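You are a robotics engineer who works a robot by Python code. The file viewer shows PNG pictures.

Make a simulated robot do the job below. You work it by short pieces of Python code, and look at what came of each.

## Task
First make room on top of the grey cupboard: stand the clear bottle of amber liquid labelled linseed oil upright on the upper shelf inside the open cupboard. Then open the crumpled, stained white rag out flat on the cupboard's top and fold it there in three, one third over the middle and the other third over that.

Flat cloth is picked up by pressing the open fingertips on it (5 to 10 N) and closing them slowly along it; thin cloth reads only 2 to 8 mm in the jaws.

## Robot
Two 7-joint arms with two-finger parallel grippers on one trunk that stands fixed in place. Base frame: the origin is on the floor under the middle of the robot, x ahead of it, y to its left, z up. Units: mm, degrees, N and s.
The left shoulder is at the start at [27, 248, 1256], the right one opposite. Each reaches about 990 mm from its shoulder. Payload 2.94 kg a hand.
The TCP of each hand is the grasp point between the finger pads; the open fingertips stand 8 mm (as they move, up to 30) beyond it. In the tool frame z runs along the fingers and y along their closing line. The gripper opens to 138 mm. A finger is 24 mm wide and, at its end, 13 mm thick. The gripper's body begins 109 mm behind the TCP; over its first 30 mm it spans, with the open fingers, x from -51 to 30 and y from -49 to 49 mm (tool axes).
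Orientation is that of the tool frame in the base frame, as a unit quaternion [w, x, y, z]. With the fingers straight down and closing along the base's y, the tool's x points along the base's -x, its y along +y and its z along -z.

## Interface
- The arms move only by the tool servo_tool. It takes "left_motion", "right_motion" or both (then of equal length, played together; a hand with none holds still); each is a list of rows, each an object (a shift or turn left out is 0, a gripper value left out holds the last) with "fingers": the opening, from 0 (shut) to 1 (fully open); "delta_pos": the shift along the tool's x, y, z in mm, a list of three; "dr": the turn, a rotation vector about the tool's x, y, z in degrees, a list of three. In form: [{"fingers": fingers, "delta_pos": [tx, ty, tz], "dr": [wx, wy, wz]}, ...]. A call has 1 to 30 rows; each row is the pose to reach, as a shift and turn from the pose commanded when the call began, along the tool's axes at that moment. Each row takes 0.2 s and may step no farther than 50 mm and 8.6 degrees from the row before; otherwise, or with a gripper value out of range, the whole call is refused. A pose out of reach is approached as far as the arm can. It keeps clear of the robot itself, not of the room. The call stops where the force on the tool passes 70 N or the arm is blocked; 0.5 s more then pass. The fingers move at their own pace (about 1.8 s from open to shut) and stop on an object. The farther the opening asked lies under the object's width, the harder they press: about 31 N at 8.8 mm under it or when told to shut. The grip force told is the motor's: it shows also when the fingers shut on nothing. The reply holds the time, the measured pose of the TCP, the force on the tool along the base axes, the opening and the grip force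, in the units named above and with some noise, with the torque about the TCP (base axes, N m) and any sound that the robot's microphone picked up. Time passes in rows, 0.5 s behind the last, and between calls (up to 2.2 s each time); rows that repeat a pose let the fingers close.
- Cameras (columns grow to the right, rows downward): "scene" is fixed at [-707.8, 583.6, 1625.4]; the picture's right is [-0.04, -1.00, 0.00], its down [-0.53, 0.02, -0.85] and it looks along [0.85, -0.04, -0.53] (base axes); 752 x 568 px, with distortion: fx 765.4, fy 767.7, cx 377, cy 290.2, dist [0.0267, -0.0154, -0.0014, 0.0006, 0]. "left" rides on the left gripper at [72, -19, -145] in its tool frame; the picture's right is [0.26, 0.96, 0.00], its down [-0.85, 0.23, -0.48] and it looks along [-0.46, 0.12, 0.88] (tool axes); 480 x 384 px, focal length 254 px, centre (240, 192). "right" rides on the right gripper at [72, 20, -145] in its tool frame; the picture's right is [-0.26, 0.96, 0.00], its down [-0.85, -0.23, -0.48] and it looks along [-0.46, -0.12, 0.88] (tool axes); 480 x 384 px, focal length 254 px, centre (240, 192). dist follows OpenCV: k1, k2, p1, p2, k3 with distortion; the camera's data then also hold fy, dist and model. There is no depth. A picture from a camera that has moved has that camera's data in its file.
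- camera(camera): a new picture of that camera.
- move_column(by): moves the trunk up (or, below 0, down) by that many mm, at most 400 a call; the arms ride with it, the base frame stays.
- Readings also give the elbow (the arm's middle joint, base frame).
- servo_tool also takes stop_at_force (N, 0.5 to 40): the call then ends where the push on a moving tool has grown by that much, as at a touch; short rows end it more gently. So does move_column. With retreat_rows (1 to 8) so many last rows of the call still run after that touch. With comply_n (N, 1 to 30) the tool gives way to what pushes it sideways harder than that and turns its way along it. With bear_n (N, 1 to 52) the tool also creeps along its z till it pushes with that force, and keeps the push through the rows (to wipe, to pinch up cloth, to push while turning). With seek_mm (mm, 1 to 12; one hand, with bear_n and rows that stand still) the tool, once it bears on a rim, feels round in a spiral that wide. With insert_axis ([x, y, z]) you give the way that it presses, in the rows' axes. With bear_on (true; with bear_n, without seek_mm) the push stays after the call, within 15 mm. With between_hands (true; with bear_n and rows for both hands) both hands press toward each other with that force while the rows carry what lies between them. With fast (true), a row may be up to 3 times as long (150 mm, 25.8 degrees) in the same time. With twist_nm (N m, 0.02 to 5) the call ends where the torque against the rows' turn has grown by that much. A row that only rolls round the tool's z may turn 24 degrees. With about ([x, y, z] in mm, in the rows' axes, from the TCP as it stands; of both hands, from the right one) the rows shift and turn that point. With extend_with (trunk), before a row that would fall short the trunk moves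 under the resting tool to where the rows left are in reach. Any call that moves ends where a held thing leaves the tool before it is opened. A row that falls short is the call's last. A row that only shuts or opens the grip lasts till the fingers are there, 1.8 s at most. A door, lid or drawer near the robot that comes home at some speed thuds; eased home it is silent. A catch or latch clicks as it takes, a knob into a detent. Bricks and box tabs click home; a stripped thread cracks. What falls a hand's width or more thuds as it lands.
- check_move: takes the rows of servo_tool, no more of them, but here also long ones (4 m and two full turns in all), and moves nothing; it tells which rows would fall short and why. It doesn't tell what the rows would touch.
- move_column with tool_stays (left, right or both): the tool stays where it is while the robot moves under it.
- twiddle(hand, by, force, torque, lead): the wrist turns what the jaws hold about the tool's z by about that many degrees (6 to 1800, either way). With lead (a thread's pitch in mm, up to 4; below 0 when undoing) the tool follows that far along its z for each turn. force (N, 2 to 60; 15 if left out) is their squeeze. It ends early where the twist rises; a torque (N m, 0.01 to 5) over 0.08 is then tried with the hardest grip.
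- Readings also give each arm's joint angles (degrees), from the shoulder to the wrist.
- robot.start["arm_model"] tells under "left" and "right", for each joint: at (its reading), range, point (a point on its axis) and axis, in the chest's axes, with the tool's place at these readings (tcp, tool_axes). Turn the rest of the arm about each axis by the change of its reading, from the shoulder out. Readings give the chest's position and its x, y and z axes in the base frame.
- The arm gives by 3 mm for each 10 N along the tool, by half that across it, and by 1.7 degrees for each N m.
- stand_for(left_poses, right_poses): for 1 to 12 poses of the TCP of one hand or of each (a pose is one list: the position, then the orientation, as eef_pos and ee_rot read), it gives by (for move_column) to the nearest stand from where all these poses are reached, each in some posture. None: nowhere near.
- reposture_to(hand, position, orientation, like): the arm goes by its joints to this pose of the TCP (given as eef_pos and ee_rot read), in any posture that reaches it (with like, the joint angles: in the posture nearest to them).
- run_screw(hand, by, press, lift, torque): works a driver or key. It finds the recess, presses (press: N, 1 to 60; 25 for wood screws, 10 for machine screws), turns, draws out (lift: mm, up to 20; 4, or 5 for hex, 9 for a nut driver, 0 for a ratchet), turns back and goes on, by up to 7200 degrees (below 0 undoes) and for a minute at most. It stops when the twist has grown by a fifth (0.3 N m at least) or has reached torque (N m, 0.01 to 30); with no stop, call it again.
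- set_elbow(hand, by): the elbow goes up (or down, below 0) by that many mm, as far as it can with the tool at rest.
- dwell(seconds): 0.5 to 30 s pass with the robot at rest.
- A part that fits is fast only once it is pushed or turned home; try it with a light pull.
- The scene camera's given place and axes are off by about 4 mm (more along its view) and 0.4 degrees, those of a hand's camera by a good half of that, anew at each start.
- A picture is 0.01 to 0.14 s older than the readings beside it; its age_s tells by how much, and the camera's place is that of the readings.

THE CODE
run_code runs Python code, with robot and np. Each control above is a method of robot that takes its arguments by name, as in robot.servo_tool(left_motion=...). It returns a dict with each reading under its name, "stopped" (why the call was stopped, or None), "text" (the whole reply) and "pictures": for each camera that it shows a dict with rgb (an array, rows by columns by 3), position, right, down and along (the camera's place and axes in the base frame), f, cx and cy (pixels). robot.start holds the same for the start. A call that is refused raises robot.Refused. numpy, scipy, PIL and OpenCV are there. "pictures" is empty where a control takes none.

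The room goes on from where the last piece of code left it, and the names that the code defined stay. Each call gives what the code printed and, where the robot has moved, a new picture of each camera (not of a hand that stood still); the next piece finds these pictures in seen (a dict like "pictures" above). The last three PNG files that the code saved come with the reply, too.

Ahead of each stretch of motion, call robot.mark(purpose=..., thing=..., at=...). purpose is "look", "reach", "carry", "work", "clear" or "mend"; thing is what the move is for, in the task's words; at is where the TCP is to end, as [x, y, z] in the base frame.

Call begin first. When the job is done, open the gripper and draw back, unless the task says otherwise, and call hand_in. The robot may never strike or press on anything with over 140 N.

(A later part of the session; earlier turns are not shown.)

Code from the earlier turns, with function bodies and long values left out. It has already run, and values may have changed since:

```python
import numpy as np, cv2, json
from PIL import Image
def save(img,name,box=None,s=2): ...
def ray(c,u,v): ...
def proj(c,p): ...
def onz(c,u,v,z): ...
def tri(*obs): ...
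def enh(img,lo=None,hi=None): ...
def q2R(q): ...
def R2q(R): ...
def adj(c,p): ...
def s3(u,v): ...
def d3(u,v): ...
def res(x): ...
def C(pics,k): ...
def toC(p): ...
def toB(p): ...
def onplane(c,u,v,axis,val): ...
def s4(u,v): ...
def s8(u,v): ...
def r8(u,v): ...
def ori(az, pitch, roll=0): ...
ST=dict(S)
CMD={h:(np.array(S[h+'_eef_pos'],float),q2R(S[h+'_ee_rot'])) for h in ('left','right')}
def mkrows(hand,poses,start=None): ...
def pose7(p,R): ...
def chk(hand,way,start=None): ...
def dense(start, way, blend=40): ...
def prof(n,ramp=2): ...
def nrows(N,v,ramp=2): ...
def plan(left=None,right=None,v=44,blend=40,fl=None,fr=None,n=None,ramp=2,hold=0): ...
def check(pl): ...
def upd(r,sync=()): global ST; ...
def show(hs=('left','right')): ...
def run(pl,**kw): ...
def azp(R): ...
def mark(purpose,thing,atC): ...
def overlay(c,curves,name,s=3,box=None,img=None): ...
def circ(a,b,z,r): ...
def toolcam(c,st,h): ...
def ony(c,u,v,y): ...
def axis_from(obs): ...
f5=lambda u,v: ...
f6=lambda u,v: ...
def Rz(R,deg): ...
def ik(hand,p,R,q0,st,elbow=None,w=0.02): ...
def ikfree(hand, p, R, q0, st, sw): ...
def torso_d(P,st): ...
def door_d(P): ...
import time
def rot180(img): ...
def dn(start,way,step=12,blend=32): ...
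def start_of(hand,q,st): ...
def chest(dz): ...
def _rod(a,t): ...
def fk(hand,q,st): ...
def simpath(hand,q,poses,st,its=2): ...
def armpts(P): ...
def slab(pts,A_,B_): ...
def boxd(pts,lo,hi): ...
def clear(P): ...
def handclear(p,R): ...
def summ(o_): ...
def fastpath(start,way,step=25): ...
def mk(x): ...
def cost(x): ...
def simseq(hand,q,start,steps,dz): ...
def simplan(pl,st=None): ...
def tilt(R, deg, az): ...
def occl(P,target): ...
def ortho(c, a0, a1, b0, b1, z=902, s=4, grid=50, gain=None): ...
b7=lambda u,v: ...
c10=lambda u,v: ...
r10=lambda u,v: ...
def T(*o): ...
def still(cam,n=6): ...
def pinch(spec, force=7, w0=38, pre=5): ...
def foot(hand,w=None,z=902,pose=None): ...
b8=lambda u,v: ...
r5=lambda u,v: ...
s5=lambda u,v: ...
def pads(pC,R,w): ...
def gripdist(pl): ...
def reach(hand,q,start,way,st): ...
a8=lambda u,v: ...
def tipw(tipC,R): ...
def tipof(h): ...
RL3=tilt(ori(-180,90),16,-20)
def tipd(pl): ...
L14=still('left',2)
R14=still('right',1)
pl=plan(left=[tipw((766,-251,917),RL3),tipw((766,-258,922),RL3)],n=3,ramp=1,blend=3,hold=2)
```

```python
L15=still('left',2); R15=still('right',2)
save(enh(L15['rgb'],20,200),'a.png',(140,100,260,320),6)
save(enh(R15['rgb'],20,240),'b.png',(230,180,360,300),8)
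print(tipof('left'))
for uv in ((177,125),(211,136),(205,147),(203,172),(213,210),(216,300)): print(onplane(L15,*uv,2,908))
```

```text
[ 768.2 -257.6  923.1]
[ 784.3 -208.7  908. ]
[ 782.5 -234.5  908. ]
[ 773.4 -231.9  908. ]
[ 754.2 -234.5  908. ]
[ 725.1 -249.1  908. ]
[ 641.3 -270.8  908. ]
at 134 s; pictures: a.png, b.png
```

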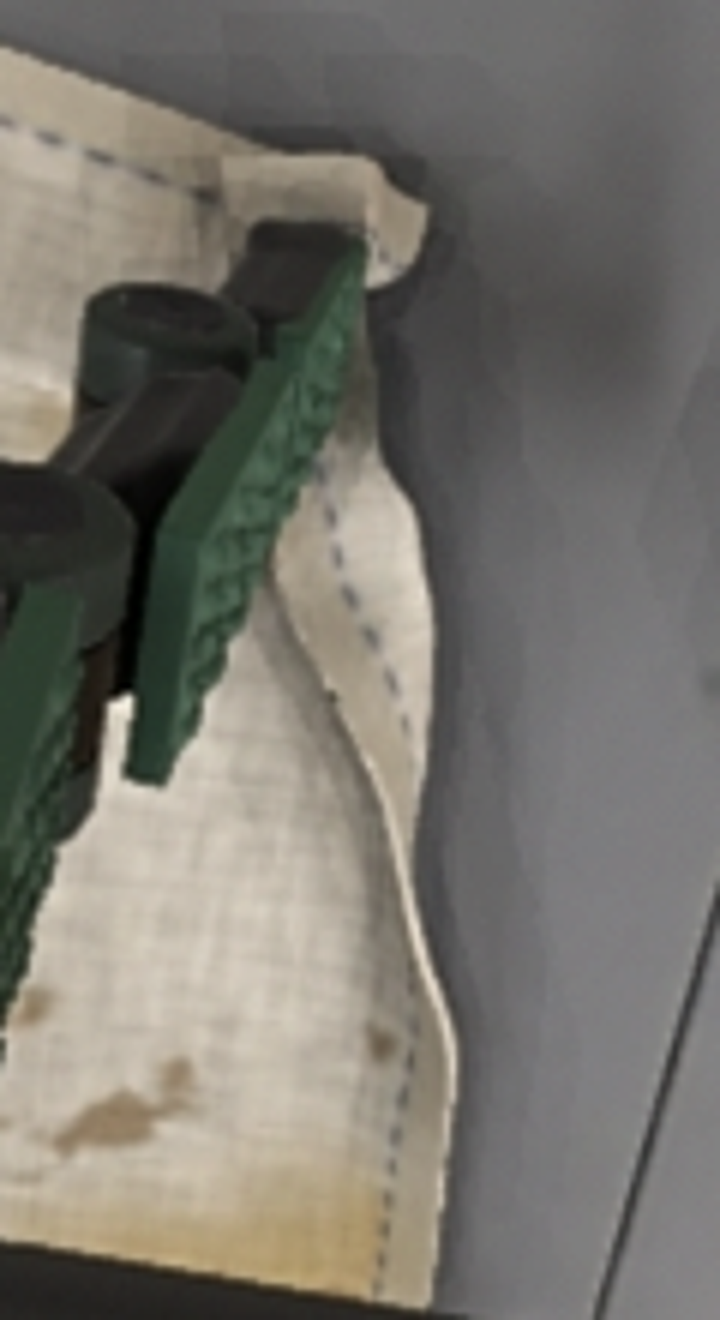

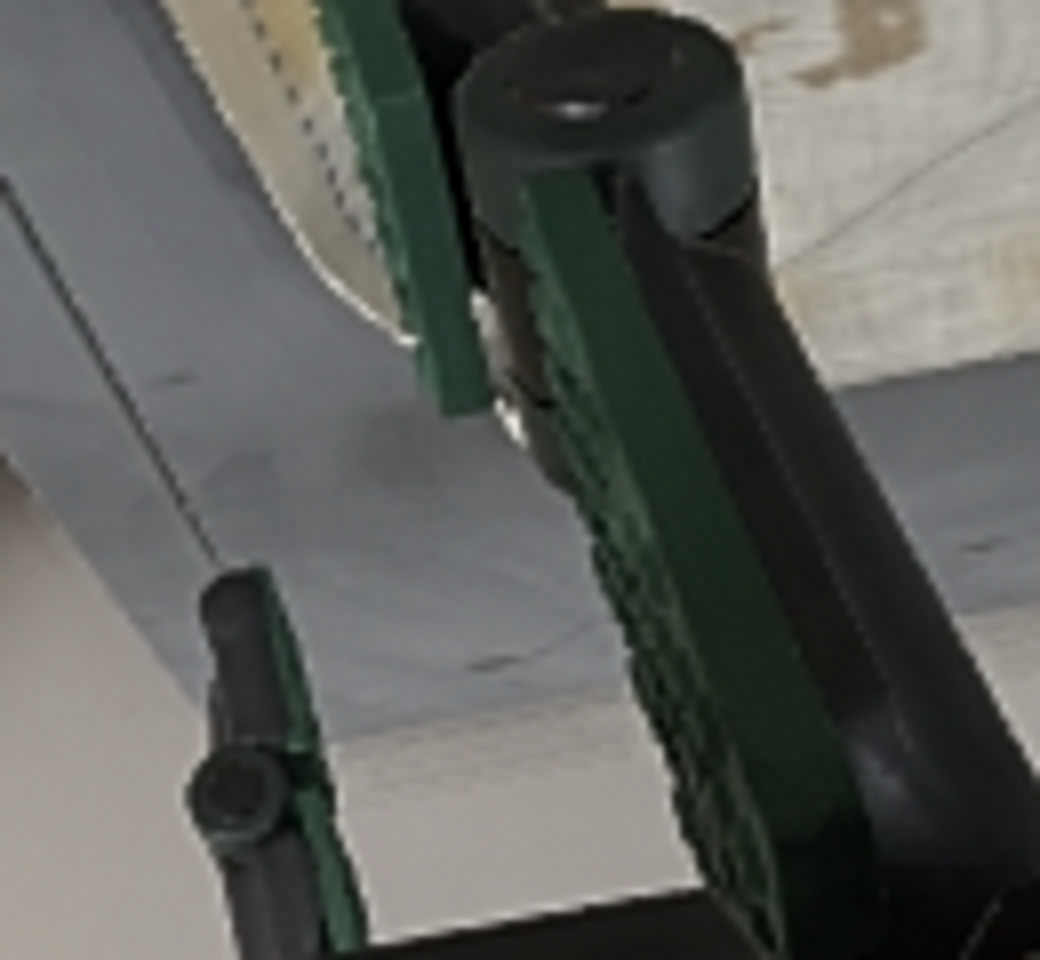

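```python
def lowpt(h,w=None):
    p=np.array(ST[h+'_eef_pos']);R=q2R(ST[h+'_ee_rot']); w=ST[h+'_width'] if w is None else w
    return [toC(p+np.array([[x,s_*(w/2+y),28.5] for x in(-12,12) for y in (0,11)])@R.T) for s_ in (-1,1)]
RL4=tilt(ori(-180,90),5,-90)
upd({},['left'])
mark('mend','white rag',(754,-215,945))
pl=plan(left=[tipw((760,-235,932),RL4),tipw((753,-212,918),RL4)],v=14,ramp=1,blend=10,fl=38/138,hold=1); c=check(pl); print(c); simplan(pl)
if 'every row' in c[1]:
    r=run(pl); print(lowpt('left'))
    L16=still('left',2); save(enh(L16['rgb'],20,200),'a.png',(170,100,320,320),6)
```

```text
(11, 'every row is in reach')
left {'clear': 125, 'torso': 444, 'err': np.float64(0.0), 'q': array([  60.9,   58.6,  -35.2,   87.1,   77.2, -102.4, -101. ]), 'elbow': array([ 593.6,  120.2, 1108.1])} hand 8
EXTRA ["left joints allow a turn about the tool's z of: [70.0, -270.0]"]
t 136.0 stopped None chest [  24.   -23.7 1170.7] [-343.0, 392.0]
left C [ 751.9 -209.4  947.3] cmd [ 753.  -209.5  946.9] (179.8, 89.9, 5.0) F [ 0.   0.6 -0.6] w 38.1 grip 0.0 elbow [ 592.8  124.  1116.5] q [62.3, 60.6, -38.6, 87.8, 79.8, -100.2, -100.3]
[array([[ 739.9, -192.9,  917.3],
       [ 739.9, -181.9,  916.3],
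       [ 763.9, -192.9,  917.2],
       [ 763.9, -182. ,  916.2]]), array([[ 739.8, -230.8,  920.6],
       [ 739.7, -241.8,  921.6],
       [ 763.8, -230.9,  920.6],
       [ 763.7, -241.9,  921.5]])]
at 136 s; pictures: scene, left, a.png
```

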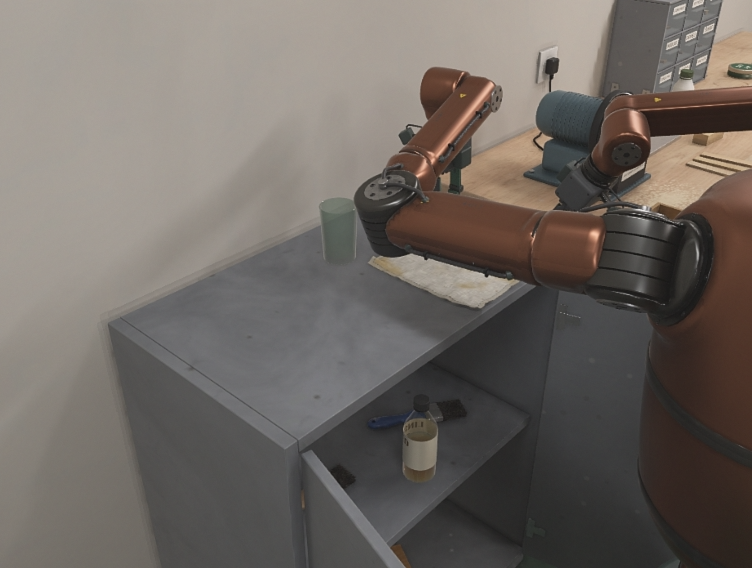

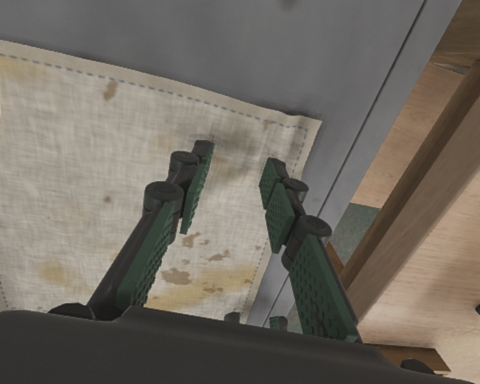

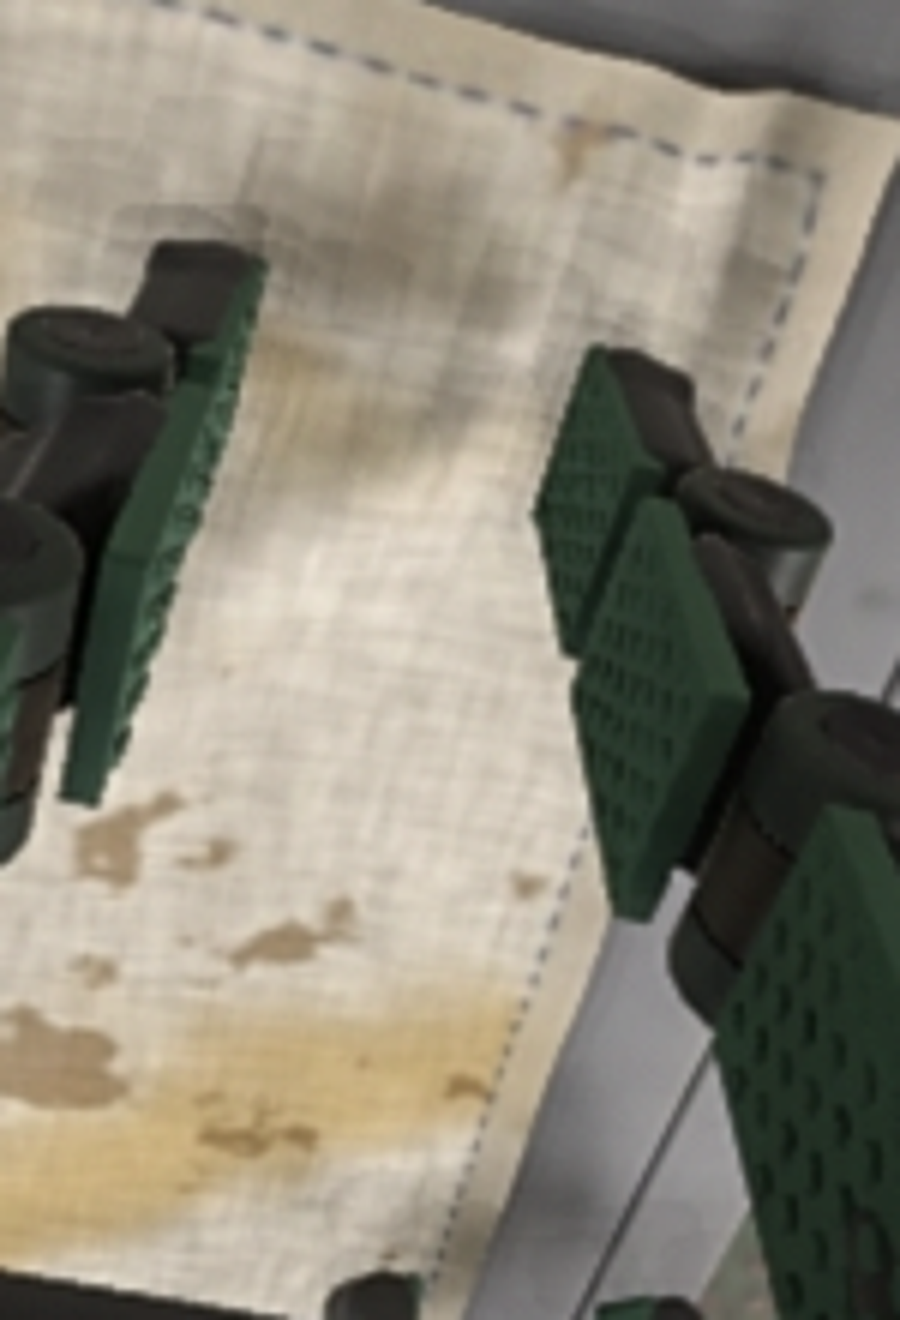

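```python
S16=still('scene',3); R16=still('right',2)
Image.fromarray(ortho(L16,500,840,-330,10,900,3,gain=(30,220))).save('a.png')
Image.fromarray(ortho(R16,500,840,-330,10,900,3,gain=(40,240))).save('b.png')
Image.fromarray(ortho(S16,500,840,-330,10,900,3,gain=(30,220))).save('c.png')
```

```text
at 136 s; pictures: a.png, b.png, c.png
```

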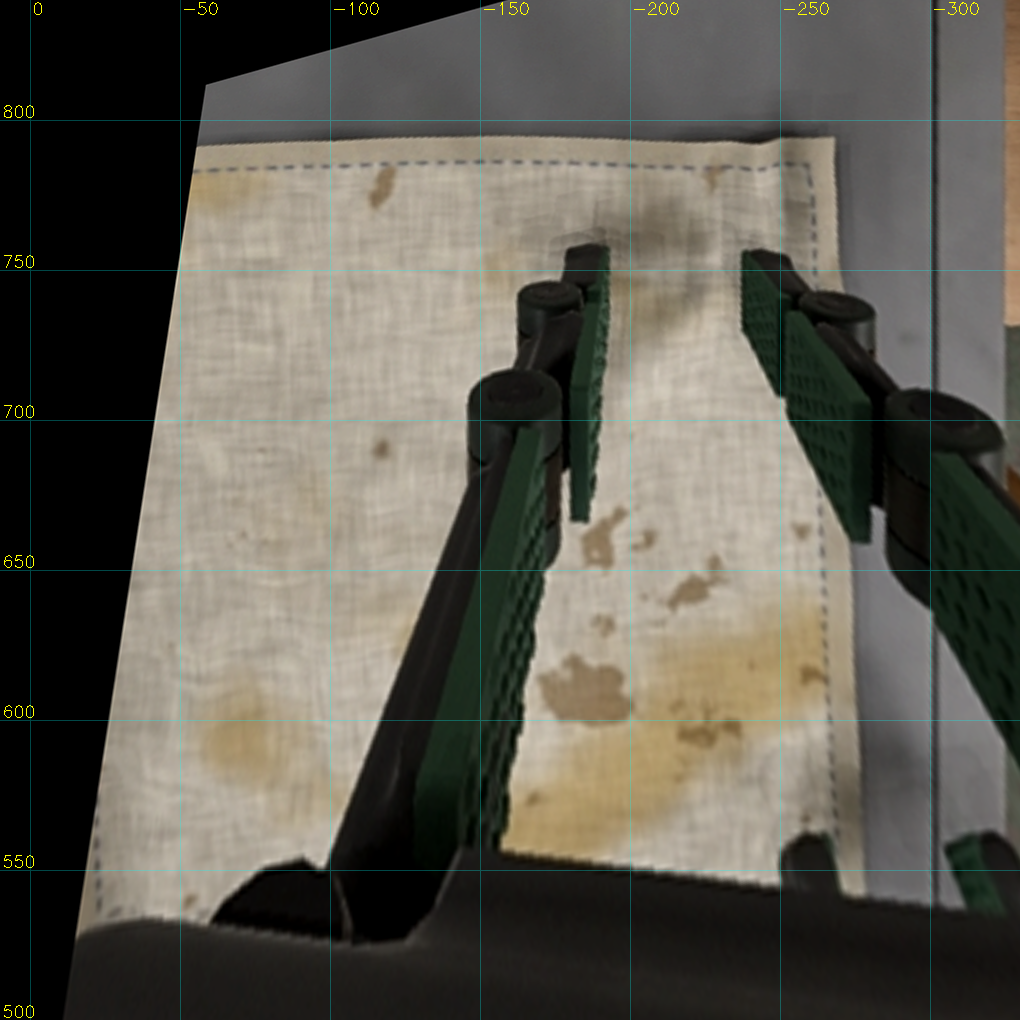

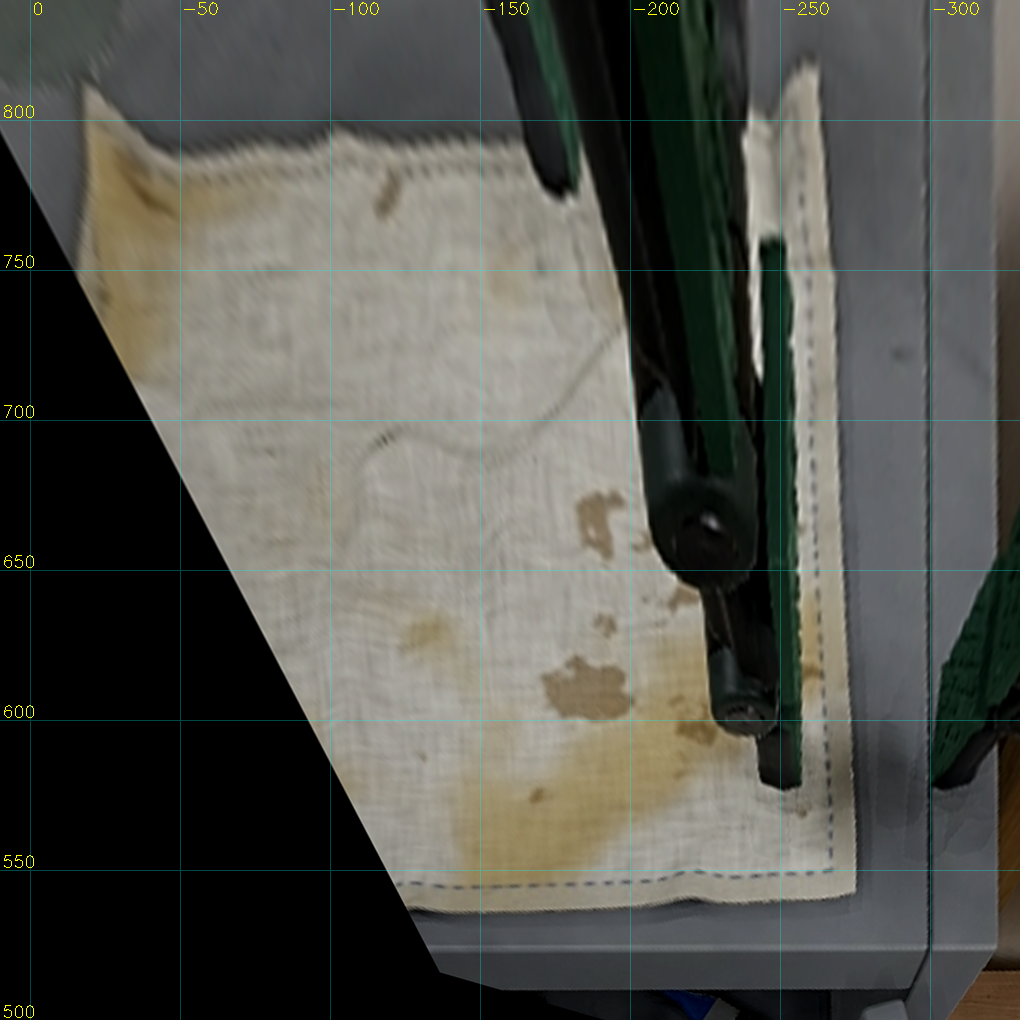

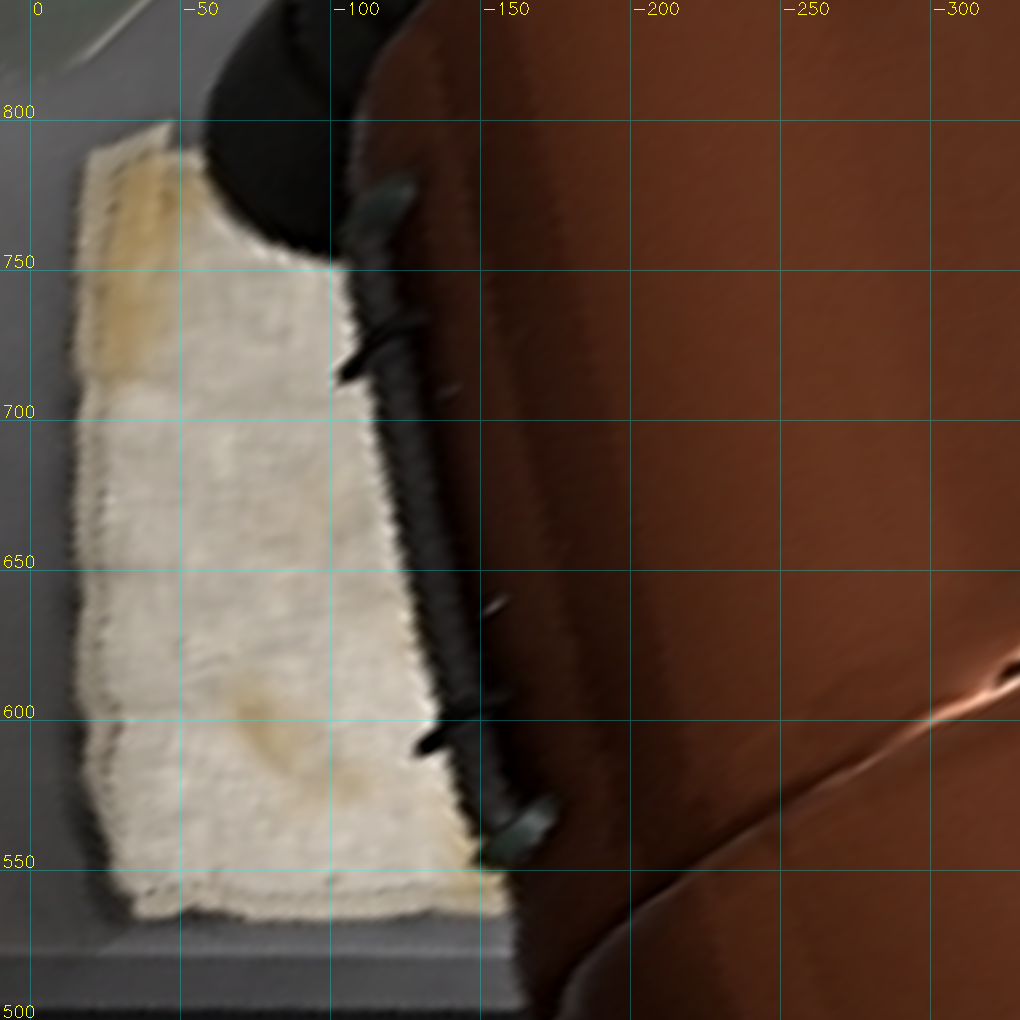

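```python
def strip(cases,T1=1.6,T2=0.25,T3=1.3):
    # cases: rows of (Lg, mu, s_end, h_end, tilt, h_peak)
    cs=np.array(cases,float); M=len(cs); ds=7.0; N=37; dt=1.6e-4; g=9810
    B=(g*cs[:,0]**3)[:,None]; mu=cs[:,1][:,None]; EA=4e8
    x=np.zeros((M,N,2)); x[:,:,0]=np.arange(N)*ds; v=np.zeros_like(x)
    loc=np.array([[-5,-1],[-4,6],[-4,13],[-1,19.5],[1.5,13],[1.5,6],[1.5,-1]],float)  # nodes 0..6 in the jaws (across, up)
    def hand(t):
        u=np.clip(t/T1,0,1); u=u*u*(3-2*u)
        s=40+(cs[:,2]-40)*(1-np.cos(np.pi*u))/2; h=1+(cs[:,3]-1)*np.sin(u*np.pi/2)+(cs[:,5]-cs[:,3]*0.75)*np.sin(np.pi*u)
        a=np.radians(cs[:,4])*u; c,sn=np.cos(a)[:,None],np.sin(a)[:,None]
        return np.stack([s[:,None]+loc[:,0]*c+loc[:,1]*sn,h[:,None]-loc[:,0]*sn+loc[:,1]*c],2)
    x[:,:7]=hand(0); snaps=[]; anchor=x[:,:,0].copy()
    n=int((T1+T2+T3)/dt); thp=None
    for k in range(n):
        t=k*dt; e=x[:,1:]-x[:,:-1]; l=np.hypot(e[...,0],e[...,1]); u=e/l[...,None]
        dl=((v[:,1:]-v[:,:-1])*u).sum(2); f=(EA*(l/ds-1)+3000*dl)[...,None]*u
        th=np.arctan2(u[:,:-1,0]*u[:,1:,1]-u[:,:-1,1]*u[:,1:,0],(u[:,:-1]*u[:,1:]).sum(2))
        if thp is None: thp=th
        m=B*(np.clip(th,-0.9,0.9)+np.clip((th-thp)/dt,-300,300)*0.0012)/ds; thp=th
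        mm=np.pad(m,((0,0),(1,1))); sh=(mm[:,:-1]-mm[:,1:])/l
        f+=sh[...,None]*np.stack([-u[...,1],u[...,0]],2)
        F=np.zeros_like(x); F[:,:-1]+=f; F[:,1:]-=f; F[...,1]-=g*ds
        held=t<T1+T2
        F-=v*ds*(8 if held else 25)
        Nn=np.maximum(0,-x[...,1]*3e6-np.where(x[...,1]<0,v[...,1]*3000,0)); F[...,1]+=Nn
        ft=np.clip(-(x[...,0]-anchor)*2e6-v[...,0]*1500,-mu*Nn,mu*Nn); F[...,0]+=ft
        lim=mu*Nn/2e6; anchor=np.clip(anchor,x[...,0]-lim,x[...,0]+lim)
        v+=F/ds*dt; x+=v*dt
        if held: x[:,:7]=hand(t); v[:,:7]=0
        if k in (int(T1/2/dt),int((T1+T2)/dt)-1): snaps.append(x.copy())
    return snaps+[x]
cases=[(Lg,0.5,se,he,tl,38) for Lg in (17,22,26) for se,he,tl in ((110,25,15),(120,25,15),(130,25,15),(120,38,15),(120,15,15),(120,25,0),(120,25,30))]
t0=time.time(); sn=strip(cases); print(time.time()-t0)
im=np.full((7*160,3*500,3),255,np.uint8)
for i,c in enumerate(cases):
    X=sn[-1][i]; print(c,'edge',X[0].round(),'fold',X[:,0].min().round(),'v at fold',X[:,0].argmin()*7,'slide',(X[-1,0]-252).round(),'h',X[:,1].max().round())
    for s_,col in zip(sn,((0,160,0),(255,0,0),(0,0,255))):
        cv2.polylines(im,[np.round(s_[i]*[2,-2]+[(i//7)*500-40,(i%7)*160+145]).astype(np.int32)],False,col,1,cv2.LINE_AA)
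Image.fromarray(im).save('a.png')
```

```text
13.780171632766724
(17, 0.5, 110, 25, 15, 38) edge [152.  -0.] fold 77.0 v at fold 77 slide -1.0 h 8.0
(17, 0.5, 120, 25, 15, 38) edge [163.  -0.] fold 84.0 v at fold 84 slide -1.0 h 10.0
(17, 0.5, 130, 25, 15, 38) edge [175.  -0.] fold 91.0 v at fold 91 slide -1.0 h 12.0
(17, 0.5, 120, 38, 15, 38) edge [165.  -0.] fold 84.0 v at fold 84 slide -1.0 h 9.0
(17, 0.5, 120, 15, 15, 38) edge [165.  -0.] fold 84.0 v at fold 84 slide -1.0 h 8.0
(17, 0.5, 120, 25, 0, 38) edge [164.  -0.] fold 84.0 v at fold 84 slide -1.0 h 9.0
(17, 0.5, 120, 25, 30, 38) edge [163.  -0.] fold 84.0 v at fold 84 slide -1.0 h 11.0
(22, 0.5, 110, 25, 15, 38) edge [128.  -0.] fold 71.0 v at fold 70 slide -2.0 h 21.0
(22, 0.5, 120, 25, 15, 38) edge [146.  -0.] fold 79.0 v at fold 77 slide -1.0 h 20.0
(22, 0.5, 130, 25, 15, 38) edge [158.  -0.] fold 86.0 v at fold 84 slide -1.0 h 20.0
(22, 0.5, 120, 38, 15, 38) edge [137.  -0.] fold 75.0 v at fold 70 slide -1.0 h 20.0
(22, 0.5, 120, 15, 15, 38) edge [158.  -0.] fold 85.0 v at fold 84 slide -2.0 h 19.0
(22, 0.5, 120, 25, 0, 38) edge [146.  -0.] fold 79.0 v at fold 77 slide -1.0 h 20.0
(22, 0.5, 120, 25, 30, 38) edge [146.  -0.] fold 79.0 v at fold 77 slide -1.0 h 20.0
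(26, 0.5, 110, 25, 15, 38) edge [112.  10.] fold 64.0 v at fold 56 slide -2.0 h 25.0
(26, 0.5, 120, 25, 15, 38) edge [136.  -0.] fold 77.0 v at fold 70 slide -2.0 h 24.0
(26, 0.5, 130, 25, 15, 38) edge [153.  -0.] fold 85.0 v at fold 77 slide -1.0 h 24.0
(26, 0.5, 120, 38, 15, 38) edge [125.  -0.] fold 72.0 v at fold 70 slide -1.0 h 24.0
(26, 0.5, 120, 15, 15, 38) edge [146.  -0.] fold 81.0 v at fold 77 slide -2.0 h 24.0
(26, 0.5, 120, 25, 0, 38) edge [132.  -0.] fold 75.0 v at fold 70 slide -2.0 h 24.0
(26, 0.5, 120, 25, 30, 38) edge [140.  -0.] fold 79.0 v at fold 77 slide -2.0 h 24.0
at 136 s; pictures: a.png
```

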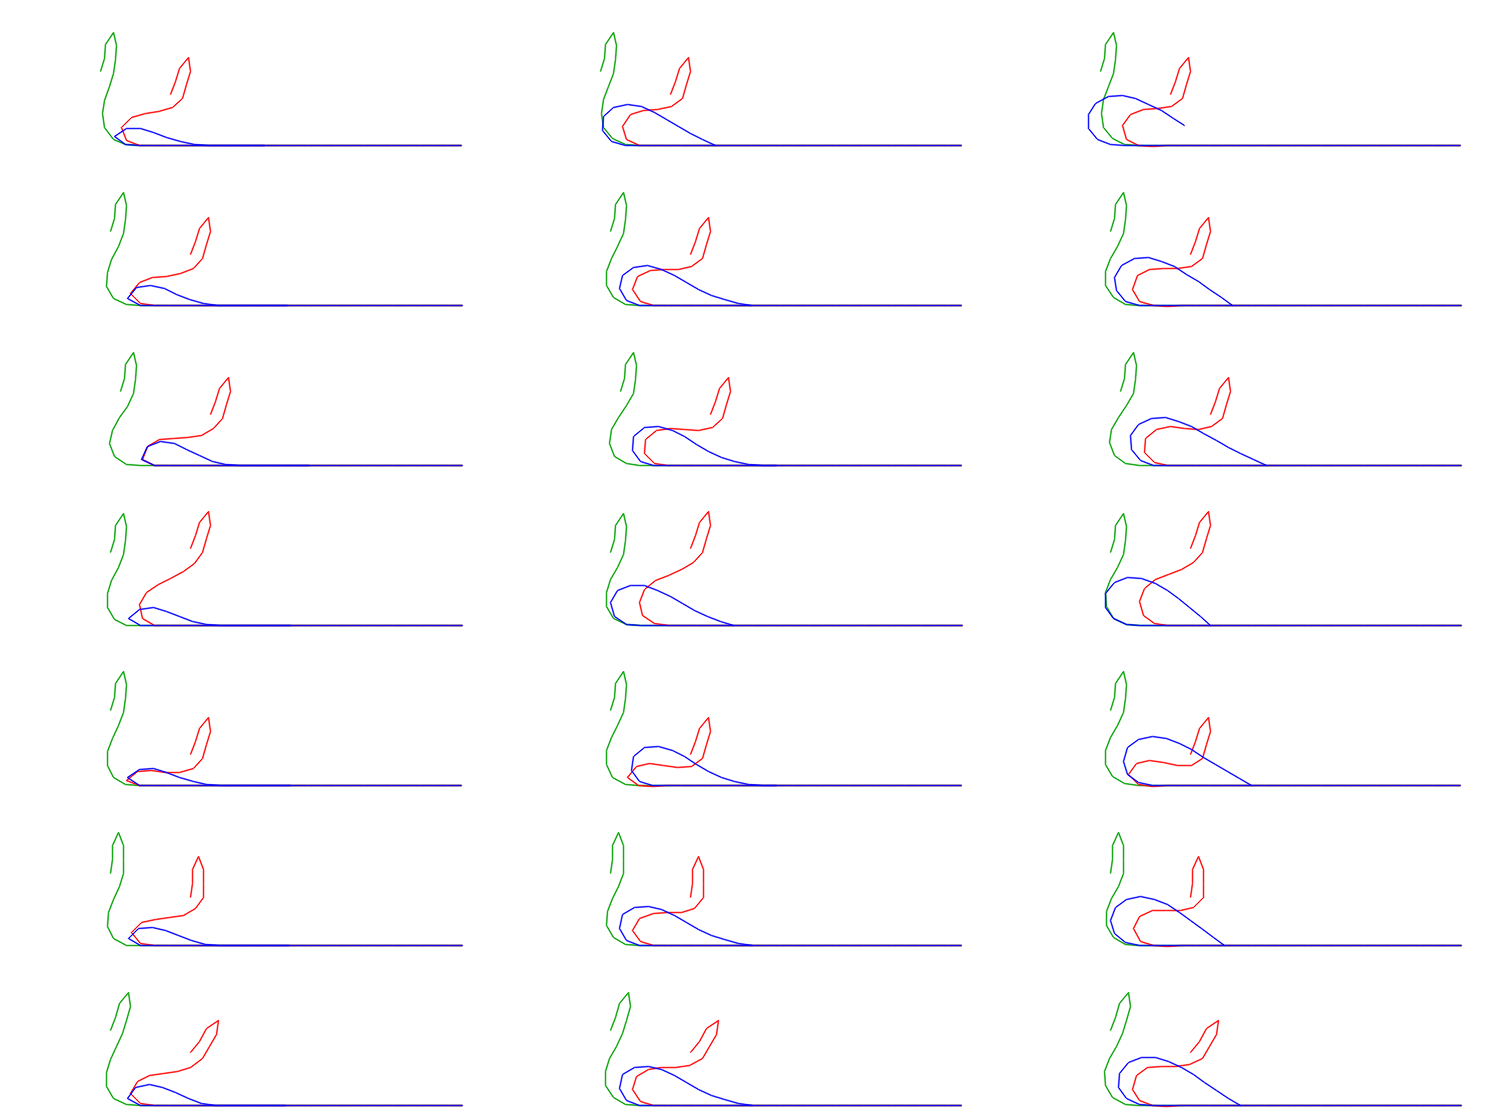

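```python
us=np.array([-0.03,1,0]); upd({},['left','right'])
RLp=ori(-178,90); RRp=ori(2,78)
pL=np.array([755,-246.5,906.]); pR=np.array([577,-251.5,908.])
def arc(p0,R0,sgn,tl,travel=84,h_end=16,h_peak=38,n=8,z0=901):
    out=[]
    for u in np.arange(1,n+1)/n:
        s=travel*(1-np.cos(np.pi*u))/2; h=h_end*np.sin(u*np.pi/2)+(h_peak-h_end*0.75)*np.sin(np.pi*u)
        p=np.array([p0[0],p0[1],z0+h])+sgn*s*us
        out.append(tipw(p,tilt(R0,tl*u,-88 if sgn>0 else 92)))
    return out
for h,p,R,p2,t1,t2 in (('left',pL,RLp,(752,-62,906),20,10),('right',pR,RRp,(572,-66,908),12,20)):
    steps=[('mv',[tipw(p+[0,0,14],R),tipw(p,R)]),('mv',arc(p,R,1,t1)),('mv',[tipw(np.array(p2)+[0,-40,70],R),tipw(p2,R)]),('mv',arc(np.array(p2),R,-1,t2))]
    out,_=simseq(h,ST[h+'_joint angles'],CMD[h],steps,-84)
    for o_ in out: print(h,summ(o_))
```

```text
left {'clear': 143, 'torso': 438, 'err': np.float64(0.0), 'q': array([  68.5,   53. ,  -44. ,   77.6,   76.2, -103. ,  -99.6]), 'elbow': array([ 592.9,   65.8, 1121.5])}
left {'clear': 135, 'torso': 442, 'err': np.float64(0.0), 'q': array([  43.7,   73.1,  -24.9,  101.3,   86. ,  -84. , -101.2]), 'elbow': array([ 576.1,  241.3, 1112.9])}
left {'clear': 146, 'torso': 464, 'err': np.float64(0.0), 'q': array([  47.5,   77.3,  -32.1,  101. ,   85.9,  -98.8, -101.5]), 'elbow': array([ 577.8,  247.8, 1141.3])}
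left {'clear': 152, 'torso': 450, 'err': np.float64(0.0), 'q': array([  64.9,   60.9,  -43.5,   85.6,   78.7, -111.9,  -99.2]), 'elbow': array([ 598.2,  119.3, 1130.2])}
right {'clear': 206, 'torso': 317, 'err': np.float64(0.0), 'q': array([ 102.9,   10.2,  -81.7,   56.6,  -84.6,   73.5, -160. ]), 'elbow': array([ 209.1, -409.9, 1218.8])}
right {'clear': 216, 'torso': 268, 'err': np.float64(0.0), 'q': array([ 112.4,   -1.7,  -85.2,   55.1,  -88.8,   77.8, -148. ]), 'elbow': array([ 242.5, -321.2, 1248.7])}
right {'clear': 213, 'torso': 256, 'err': np.float64(0.0), 'q': array([ 110.2,   -7.2,  -80.5,   52.2,  -84.7,   74. , -145.5]), 'elbow': array([ 251.6, -294. , 1225.1])}
right {'clear': 205, 'torso': 263, 'err': np.float64(0.0), 'q': array([  95.9,    7.7,  -73.4,   56.5,  -76.9,   70.3, -160.3]), 'elbow': array([ 210.6, -408.5, 1173.7])}
at 136 s; pictures: none, as the robot has not moved
```

```python
mark('reach','white rag',(755,-246,933))
pl=plan(left=[tipw(pL+[0,4,11],RLp),tipw(pL+[0,0,1],RLp)],right=[tipw(pR+[1,-6,10],ori(2,75)),tipw(pR,RRp)],v=22,blend=8,ramp=1,fl=38/138,hold=1)
c=check(pl); print(c)
if 'every row' in c[1]:
    r=run(pl); L17=still('left',1); R17=still('right',1); print(lowpt('left'),lowpt('right'))
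    overlay(L17,foot('left',z=900),'a.png',7,(160,90,320,240)); overlay(R17,foot('right',z=900),'b.png',7,(160,90,320,240))
```

```text
(7, 'every row is in reach')
EXTRA ["left joints allow a turn about the tool's z of: [70.0, -270.0]", "right joints allow a turn about the tool's z of: [330.0, -10.0]"]
t 138.2 stopped None chest [  24.2  -23.6 1170.7] [-343.0, 392.0]
left C [ 755.  -247.1  934.1] cmd [ 755.  -246.5  936. ] (-178.1, 89.7, 0.0) F [0.3 0.1 0.4] w 38.1 grip 0.0 elbow [ 591.2   64.8 1118.5] q [68.4, 53.0, -43.9, 77.4, 76.2, -103.1, -99.8]
right C [ 569.6 -250.9  936.1] cmd [ 571.  -251.7  936.4] (2.0, 78.2, 0.1) F [-0.6  0.5  0.3] w 39.4 grip 0.1 elbow [ 209.9 -410.2 1218.6] q [102.6, 10.5, -81.3, 57.1, -84.9, 73.6, -159.8]
[array([[ 742.3, -228.4,  905.6],
       [ 741.9, -217.4,  905.6],
       [ 766.3, -227.6,  905.5],
       [ 765.9, -216.6,  905.5]]), array([[ 743.6, -266.5,  905.7],
       [ 743.9, -277.5,  905.7],
       [ 767.5, -265.7,  905.6],
       [ 767.9, -276.7,  905.6]])] [array([[ 587.9, -269.9,  910.6],
       [ 588.3, -280.9,  910.6],
       [ 564.4, -270.7,  905.7],
       [ 564.8, -281.7,  905.7]]), array([[ 586.5, -230.5,  910.7],
       [ 586.2, -219.5,  910.7],
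       [ 563.1, -231.3,  905.8],
       [ 562.7, -220.3,  905.8]])]
at 138 s; pictures: scene, right, left, a.png, b.png
```

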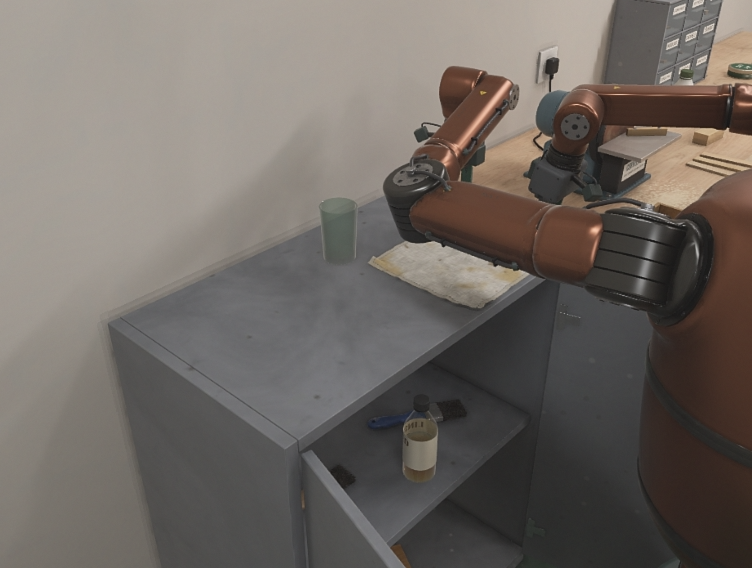

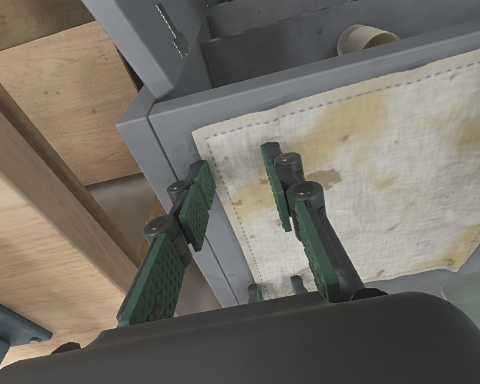

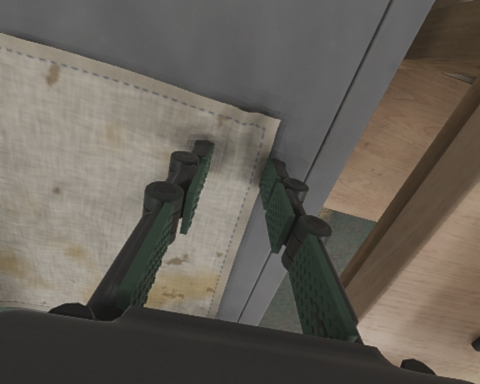

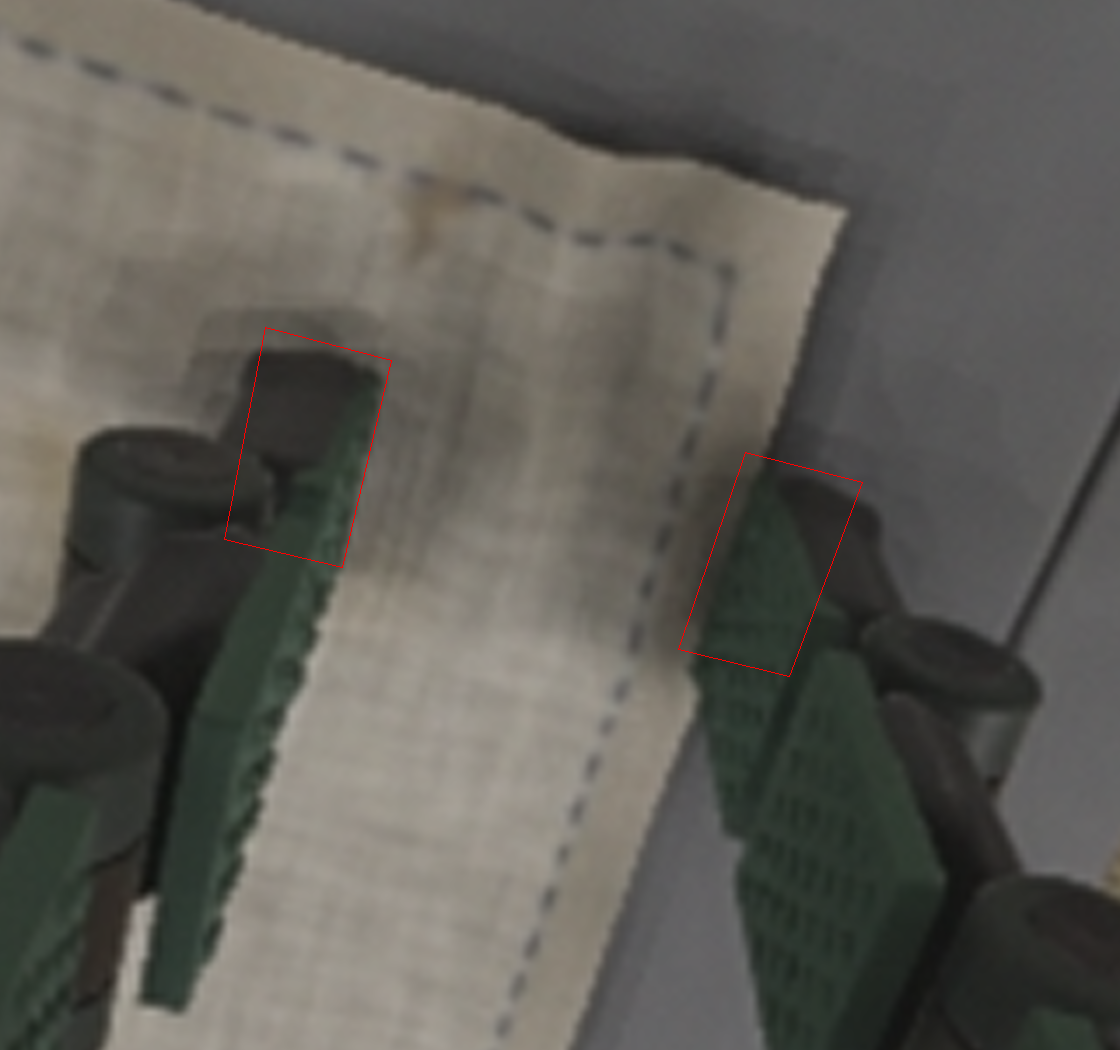

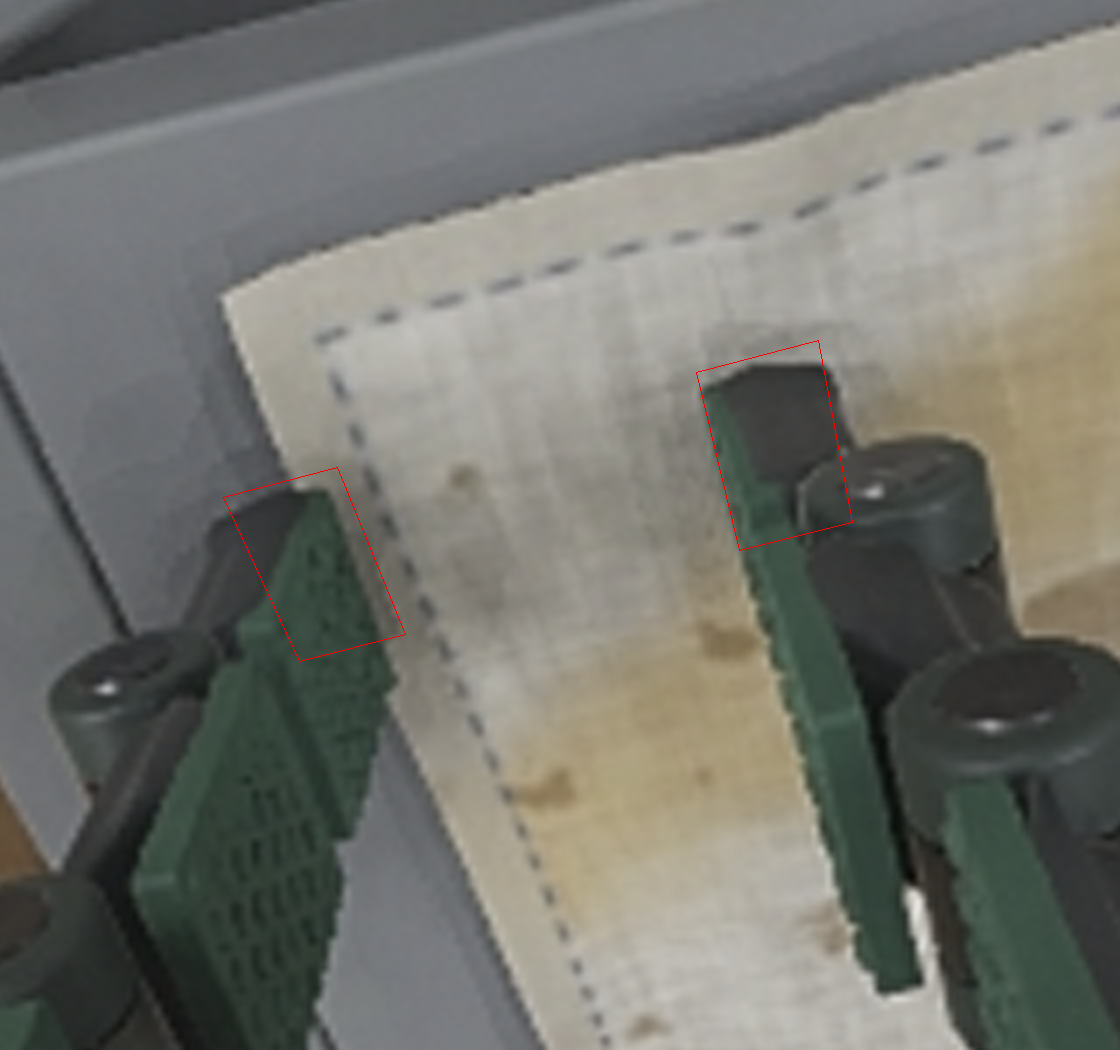

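```python
S17=still('scene',2)
def pinch(shift,force=7,pre=3):
    ws=[None]*pre+[31,24,17,10,0,0]
    pl={h:[(CMD[h][0]+toB(s_),CMD[h][1],None if w is None else w/138) for w in ws] for h,s_ in shift.items()}
    return run(pl,bear_n=force)
mark('work','white rag',(755,-245,929))
r=pinch({'left':(0,2,-2),'right':(0,0,-2)})
```

```text
EXTRA ["left joints allow a turn about the tool's z of: [70.0, -270.0]", "right joints allow a turn about the tool's z of: [330.0, -10.0]"]
t 162.3 stopped None chest [  22.1  -22.3 1171.4] [-343.0, 392.0]
left C [ 755.1 -243.3  927.9] cmd [ 755.1 -243.3  927.9] (-177.8, 90.3, -0.2) F [-0.8  2.6 14. ] w 5.6 grip 35.1 elbow [ 591.    65.2 1118.4] q [67.7, 52.9, -44.0, 77.8, 75.5, -102.6, -99.6]
right C [ 570.2 -250.3  929.3] cmd [ 570.2 -250.3  929.3] (2.2, 78.2, 0.1) F [0.3 1.8 3.9] w 1.7 grip 25.0 elbow [ 208.3 -410.1 1215.5] q [102.1, 9.7, -81.6, 56.0, -85.2, 73.3, -160.3]
at 162 s; pictures: scene, right, left
```

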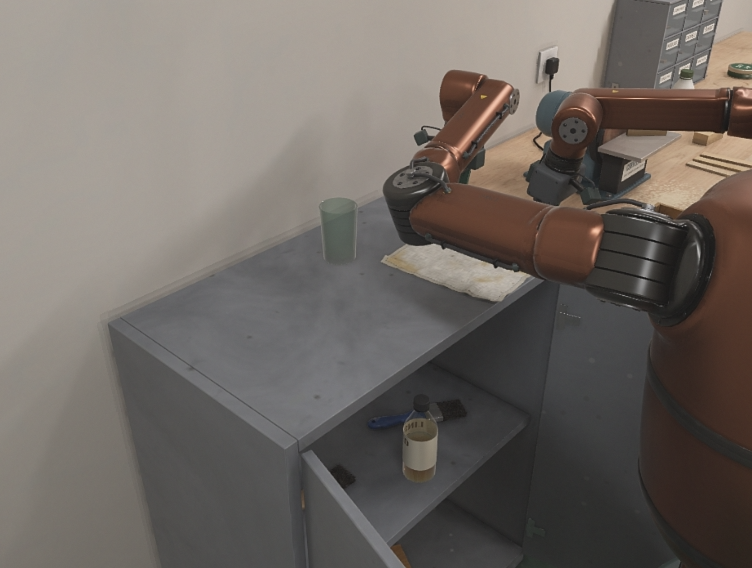

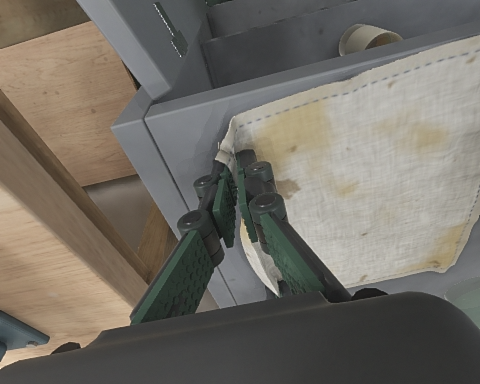

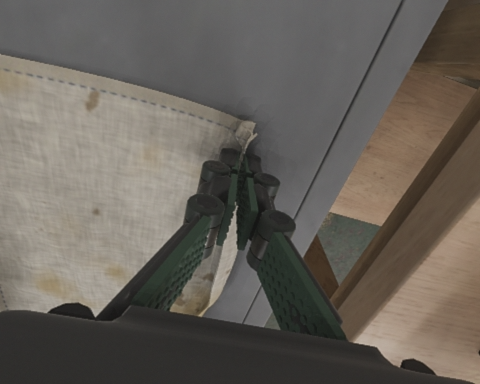

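```python
S18=still('scene',2); R18=still('right',2); L18=still('left',2)
Image.fromarray(np.concatenate([ortho(L17,500,840,-310,0,900,2.4,gain=(30,220)),ortho(L18,500,840,-310,0,900,2.4,gain=(30,220))],1)).save('a.png')
Image.fromarray(np.concatenate([ortho(R17,500,840,-310,0,900,2.4,gain=(40,240)),ortho(R18,500,840,-310,0,900,2.4,gain=(40,240))],1)).save('b.png')
Image.fromarray(np.concatenate([cv2.resize(enh(R18['rgb'],20,240)[90:310,180:300],None,fx=5,fy=5,interpolation=cv2.INTER_CUBIC),cv2.resize(enh(L18['rgb'],20,220)[100:320,180:300],None,fx=5,fy=5,interpolation=cv2.INTER_CUBIC)],1)).save('c.png')
print(tipof('left'),tipof('right'))
```

```text
[ 755.3 -243.2  898.9] [ 576.1 -250.   900.9]
at 166 s; pictures: a.png, b.png, c.png
```

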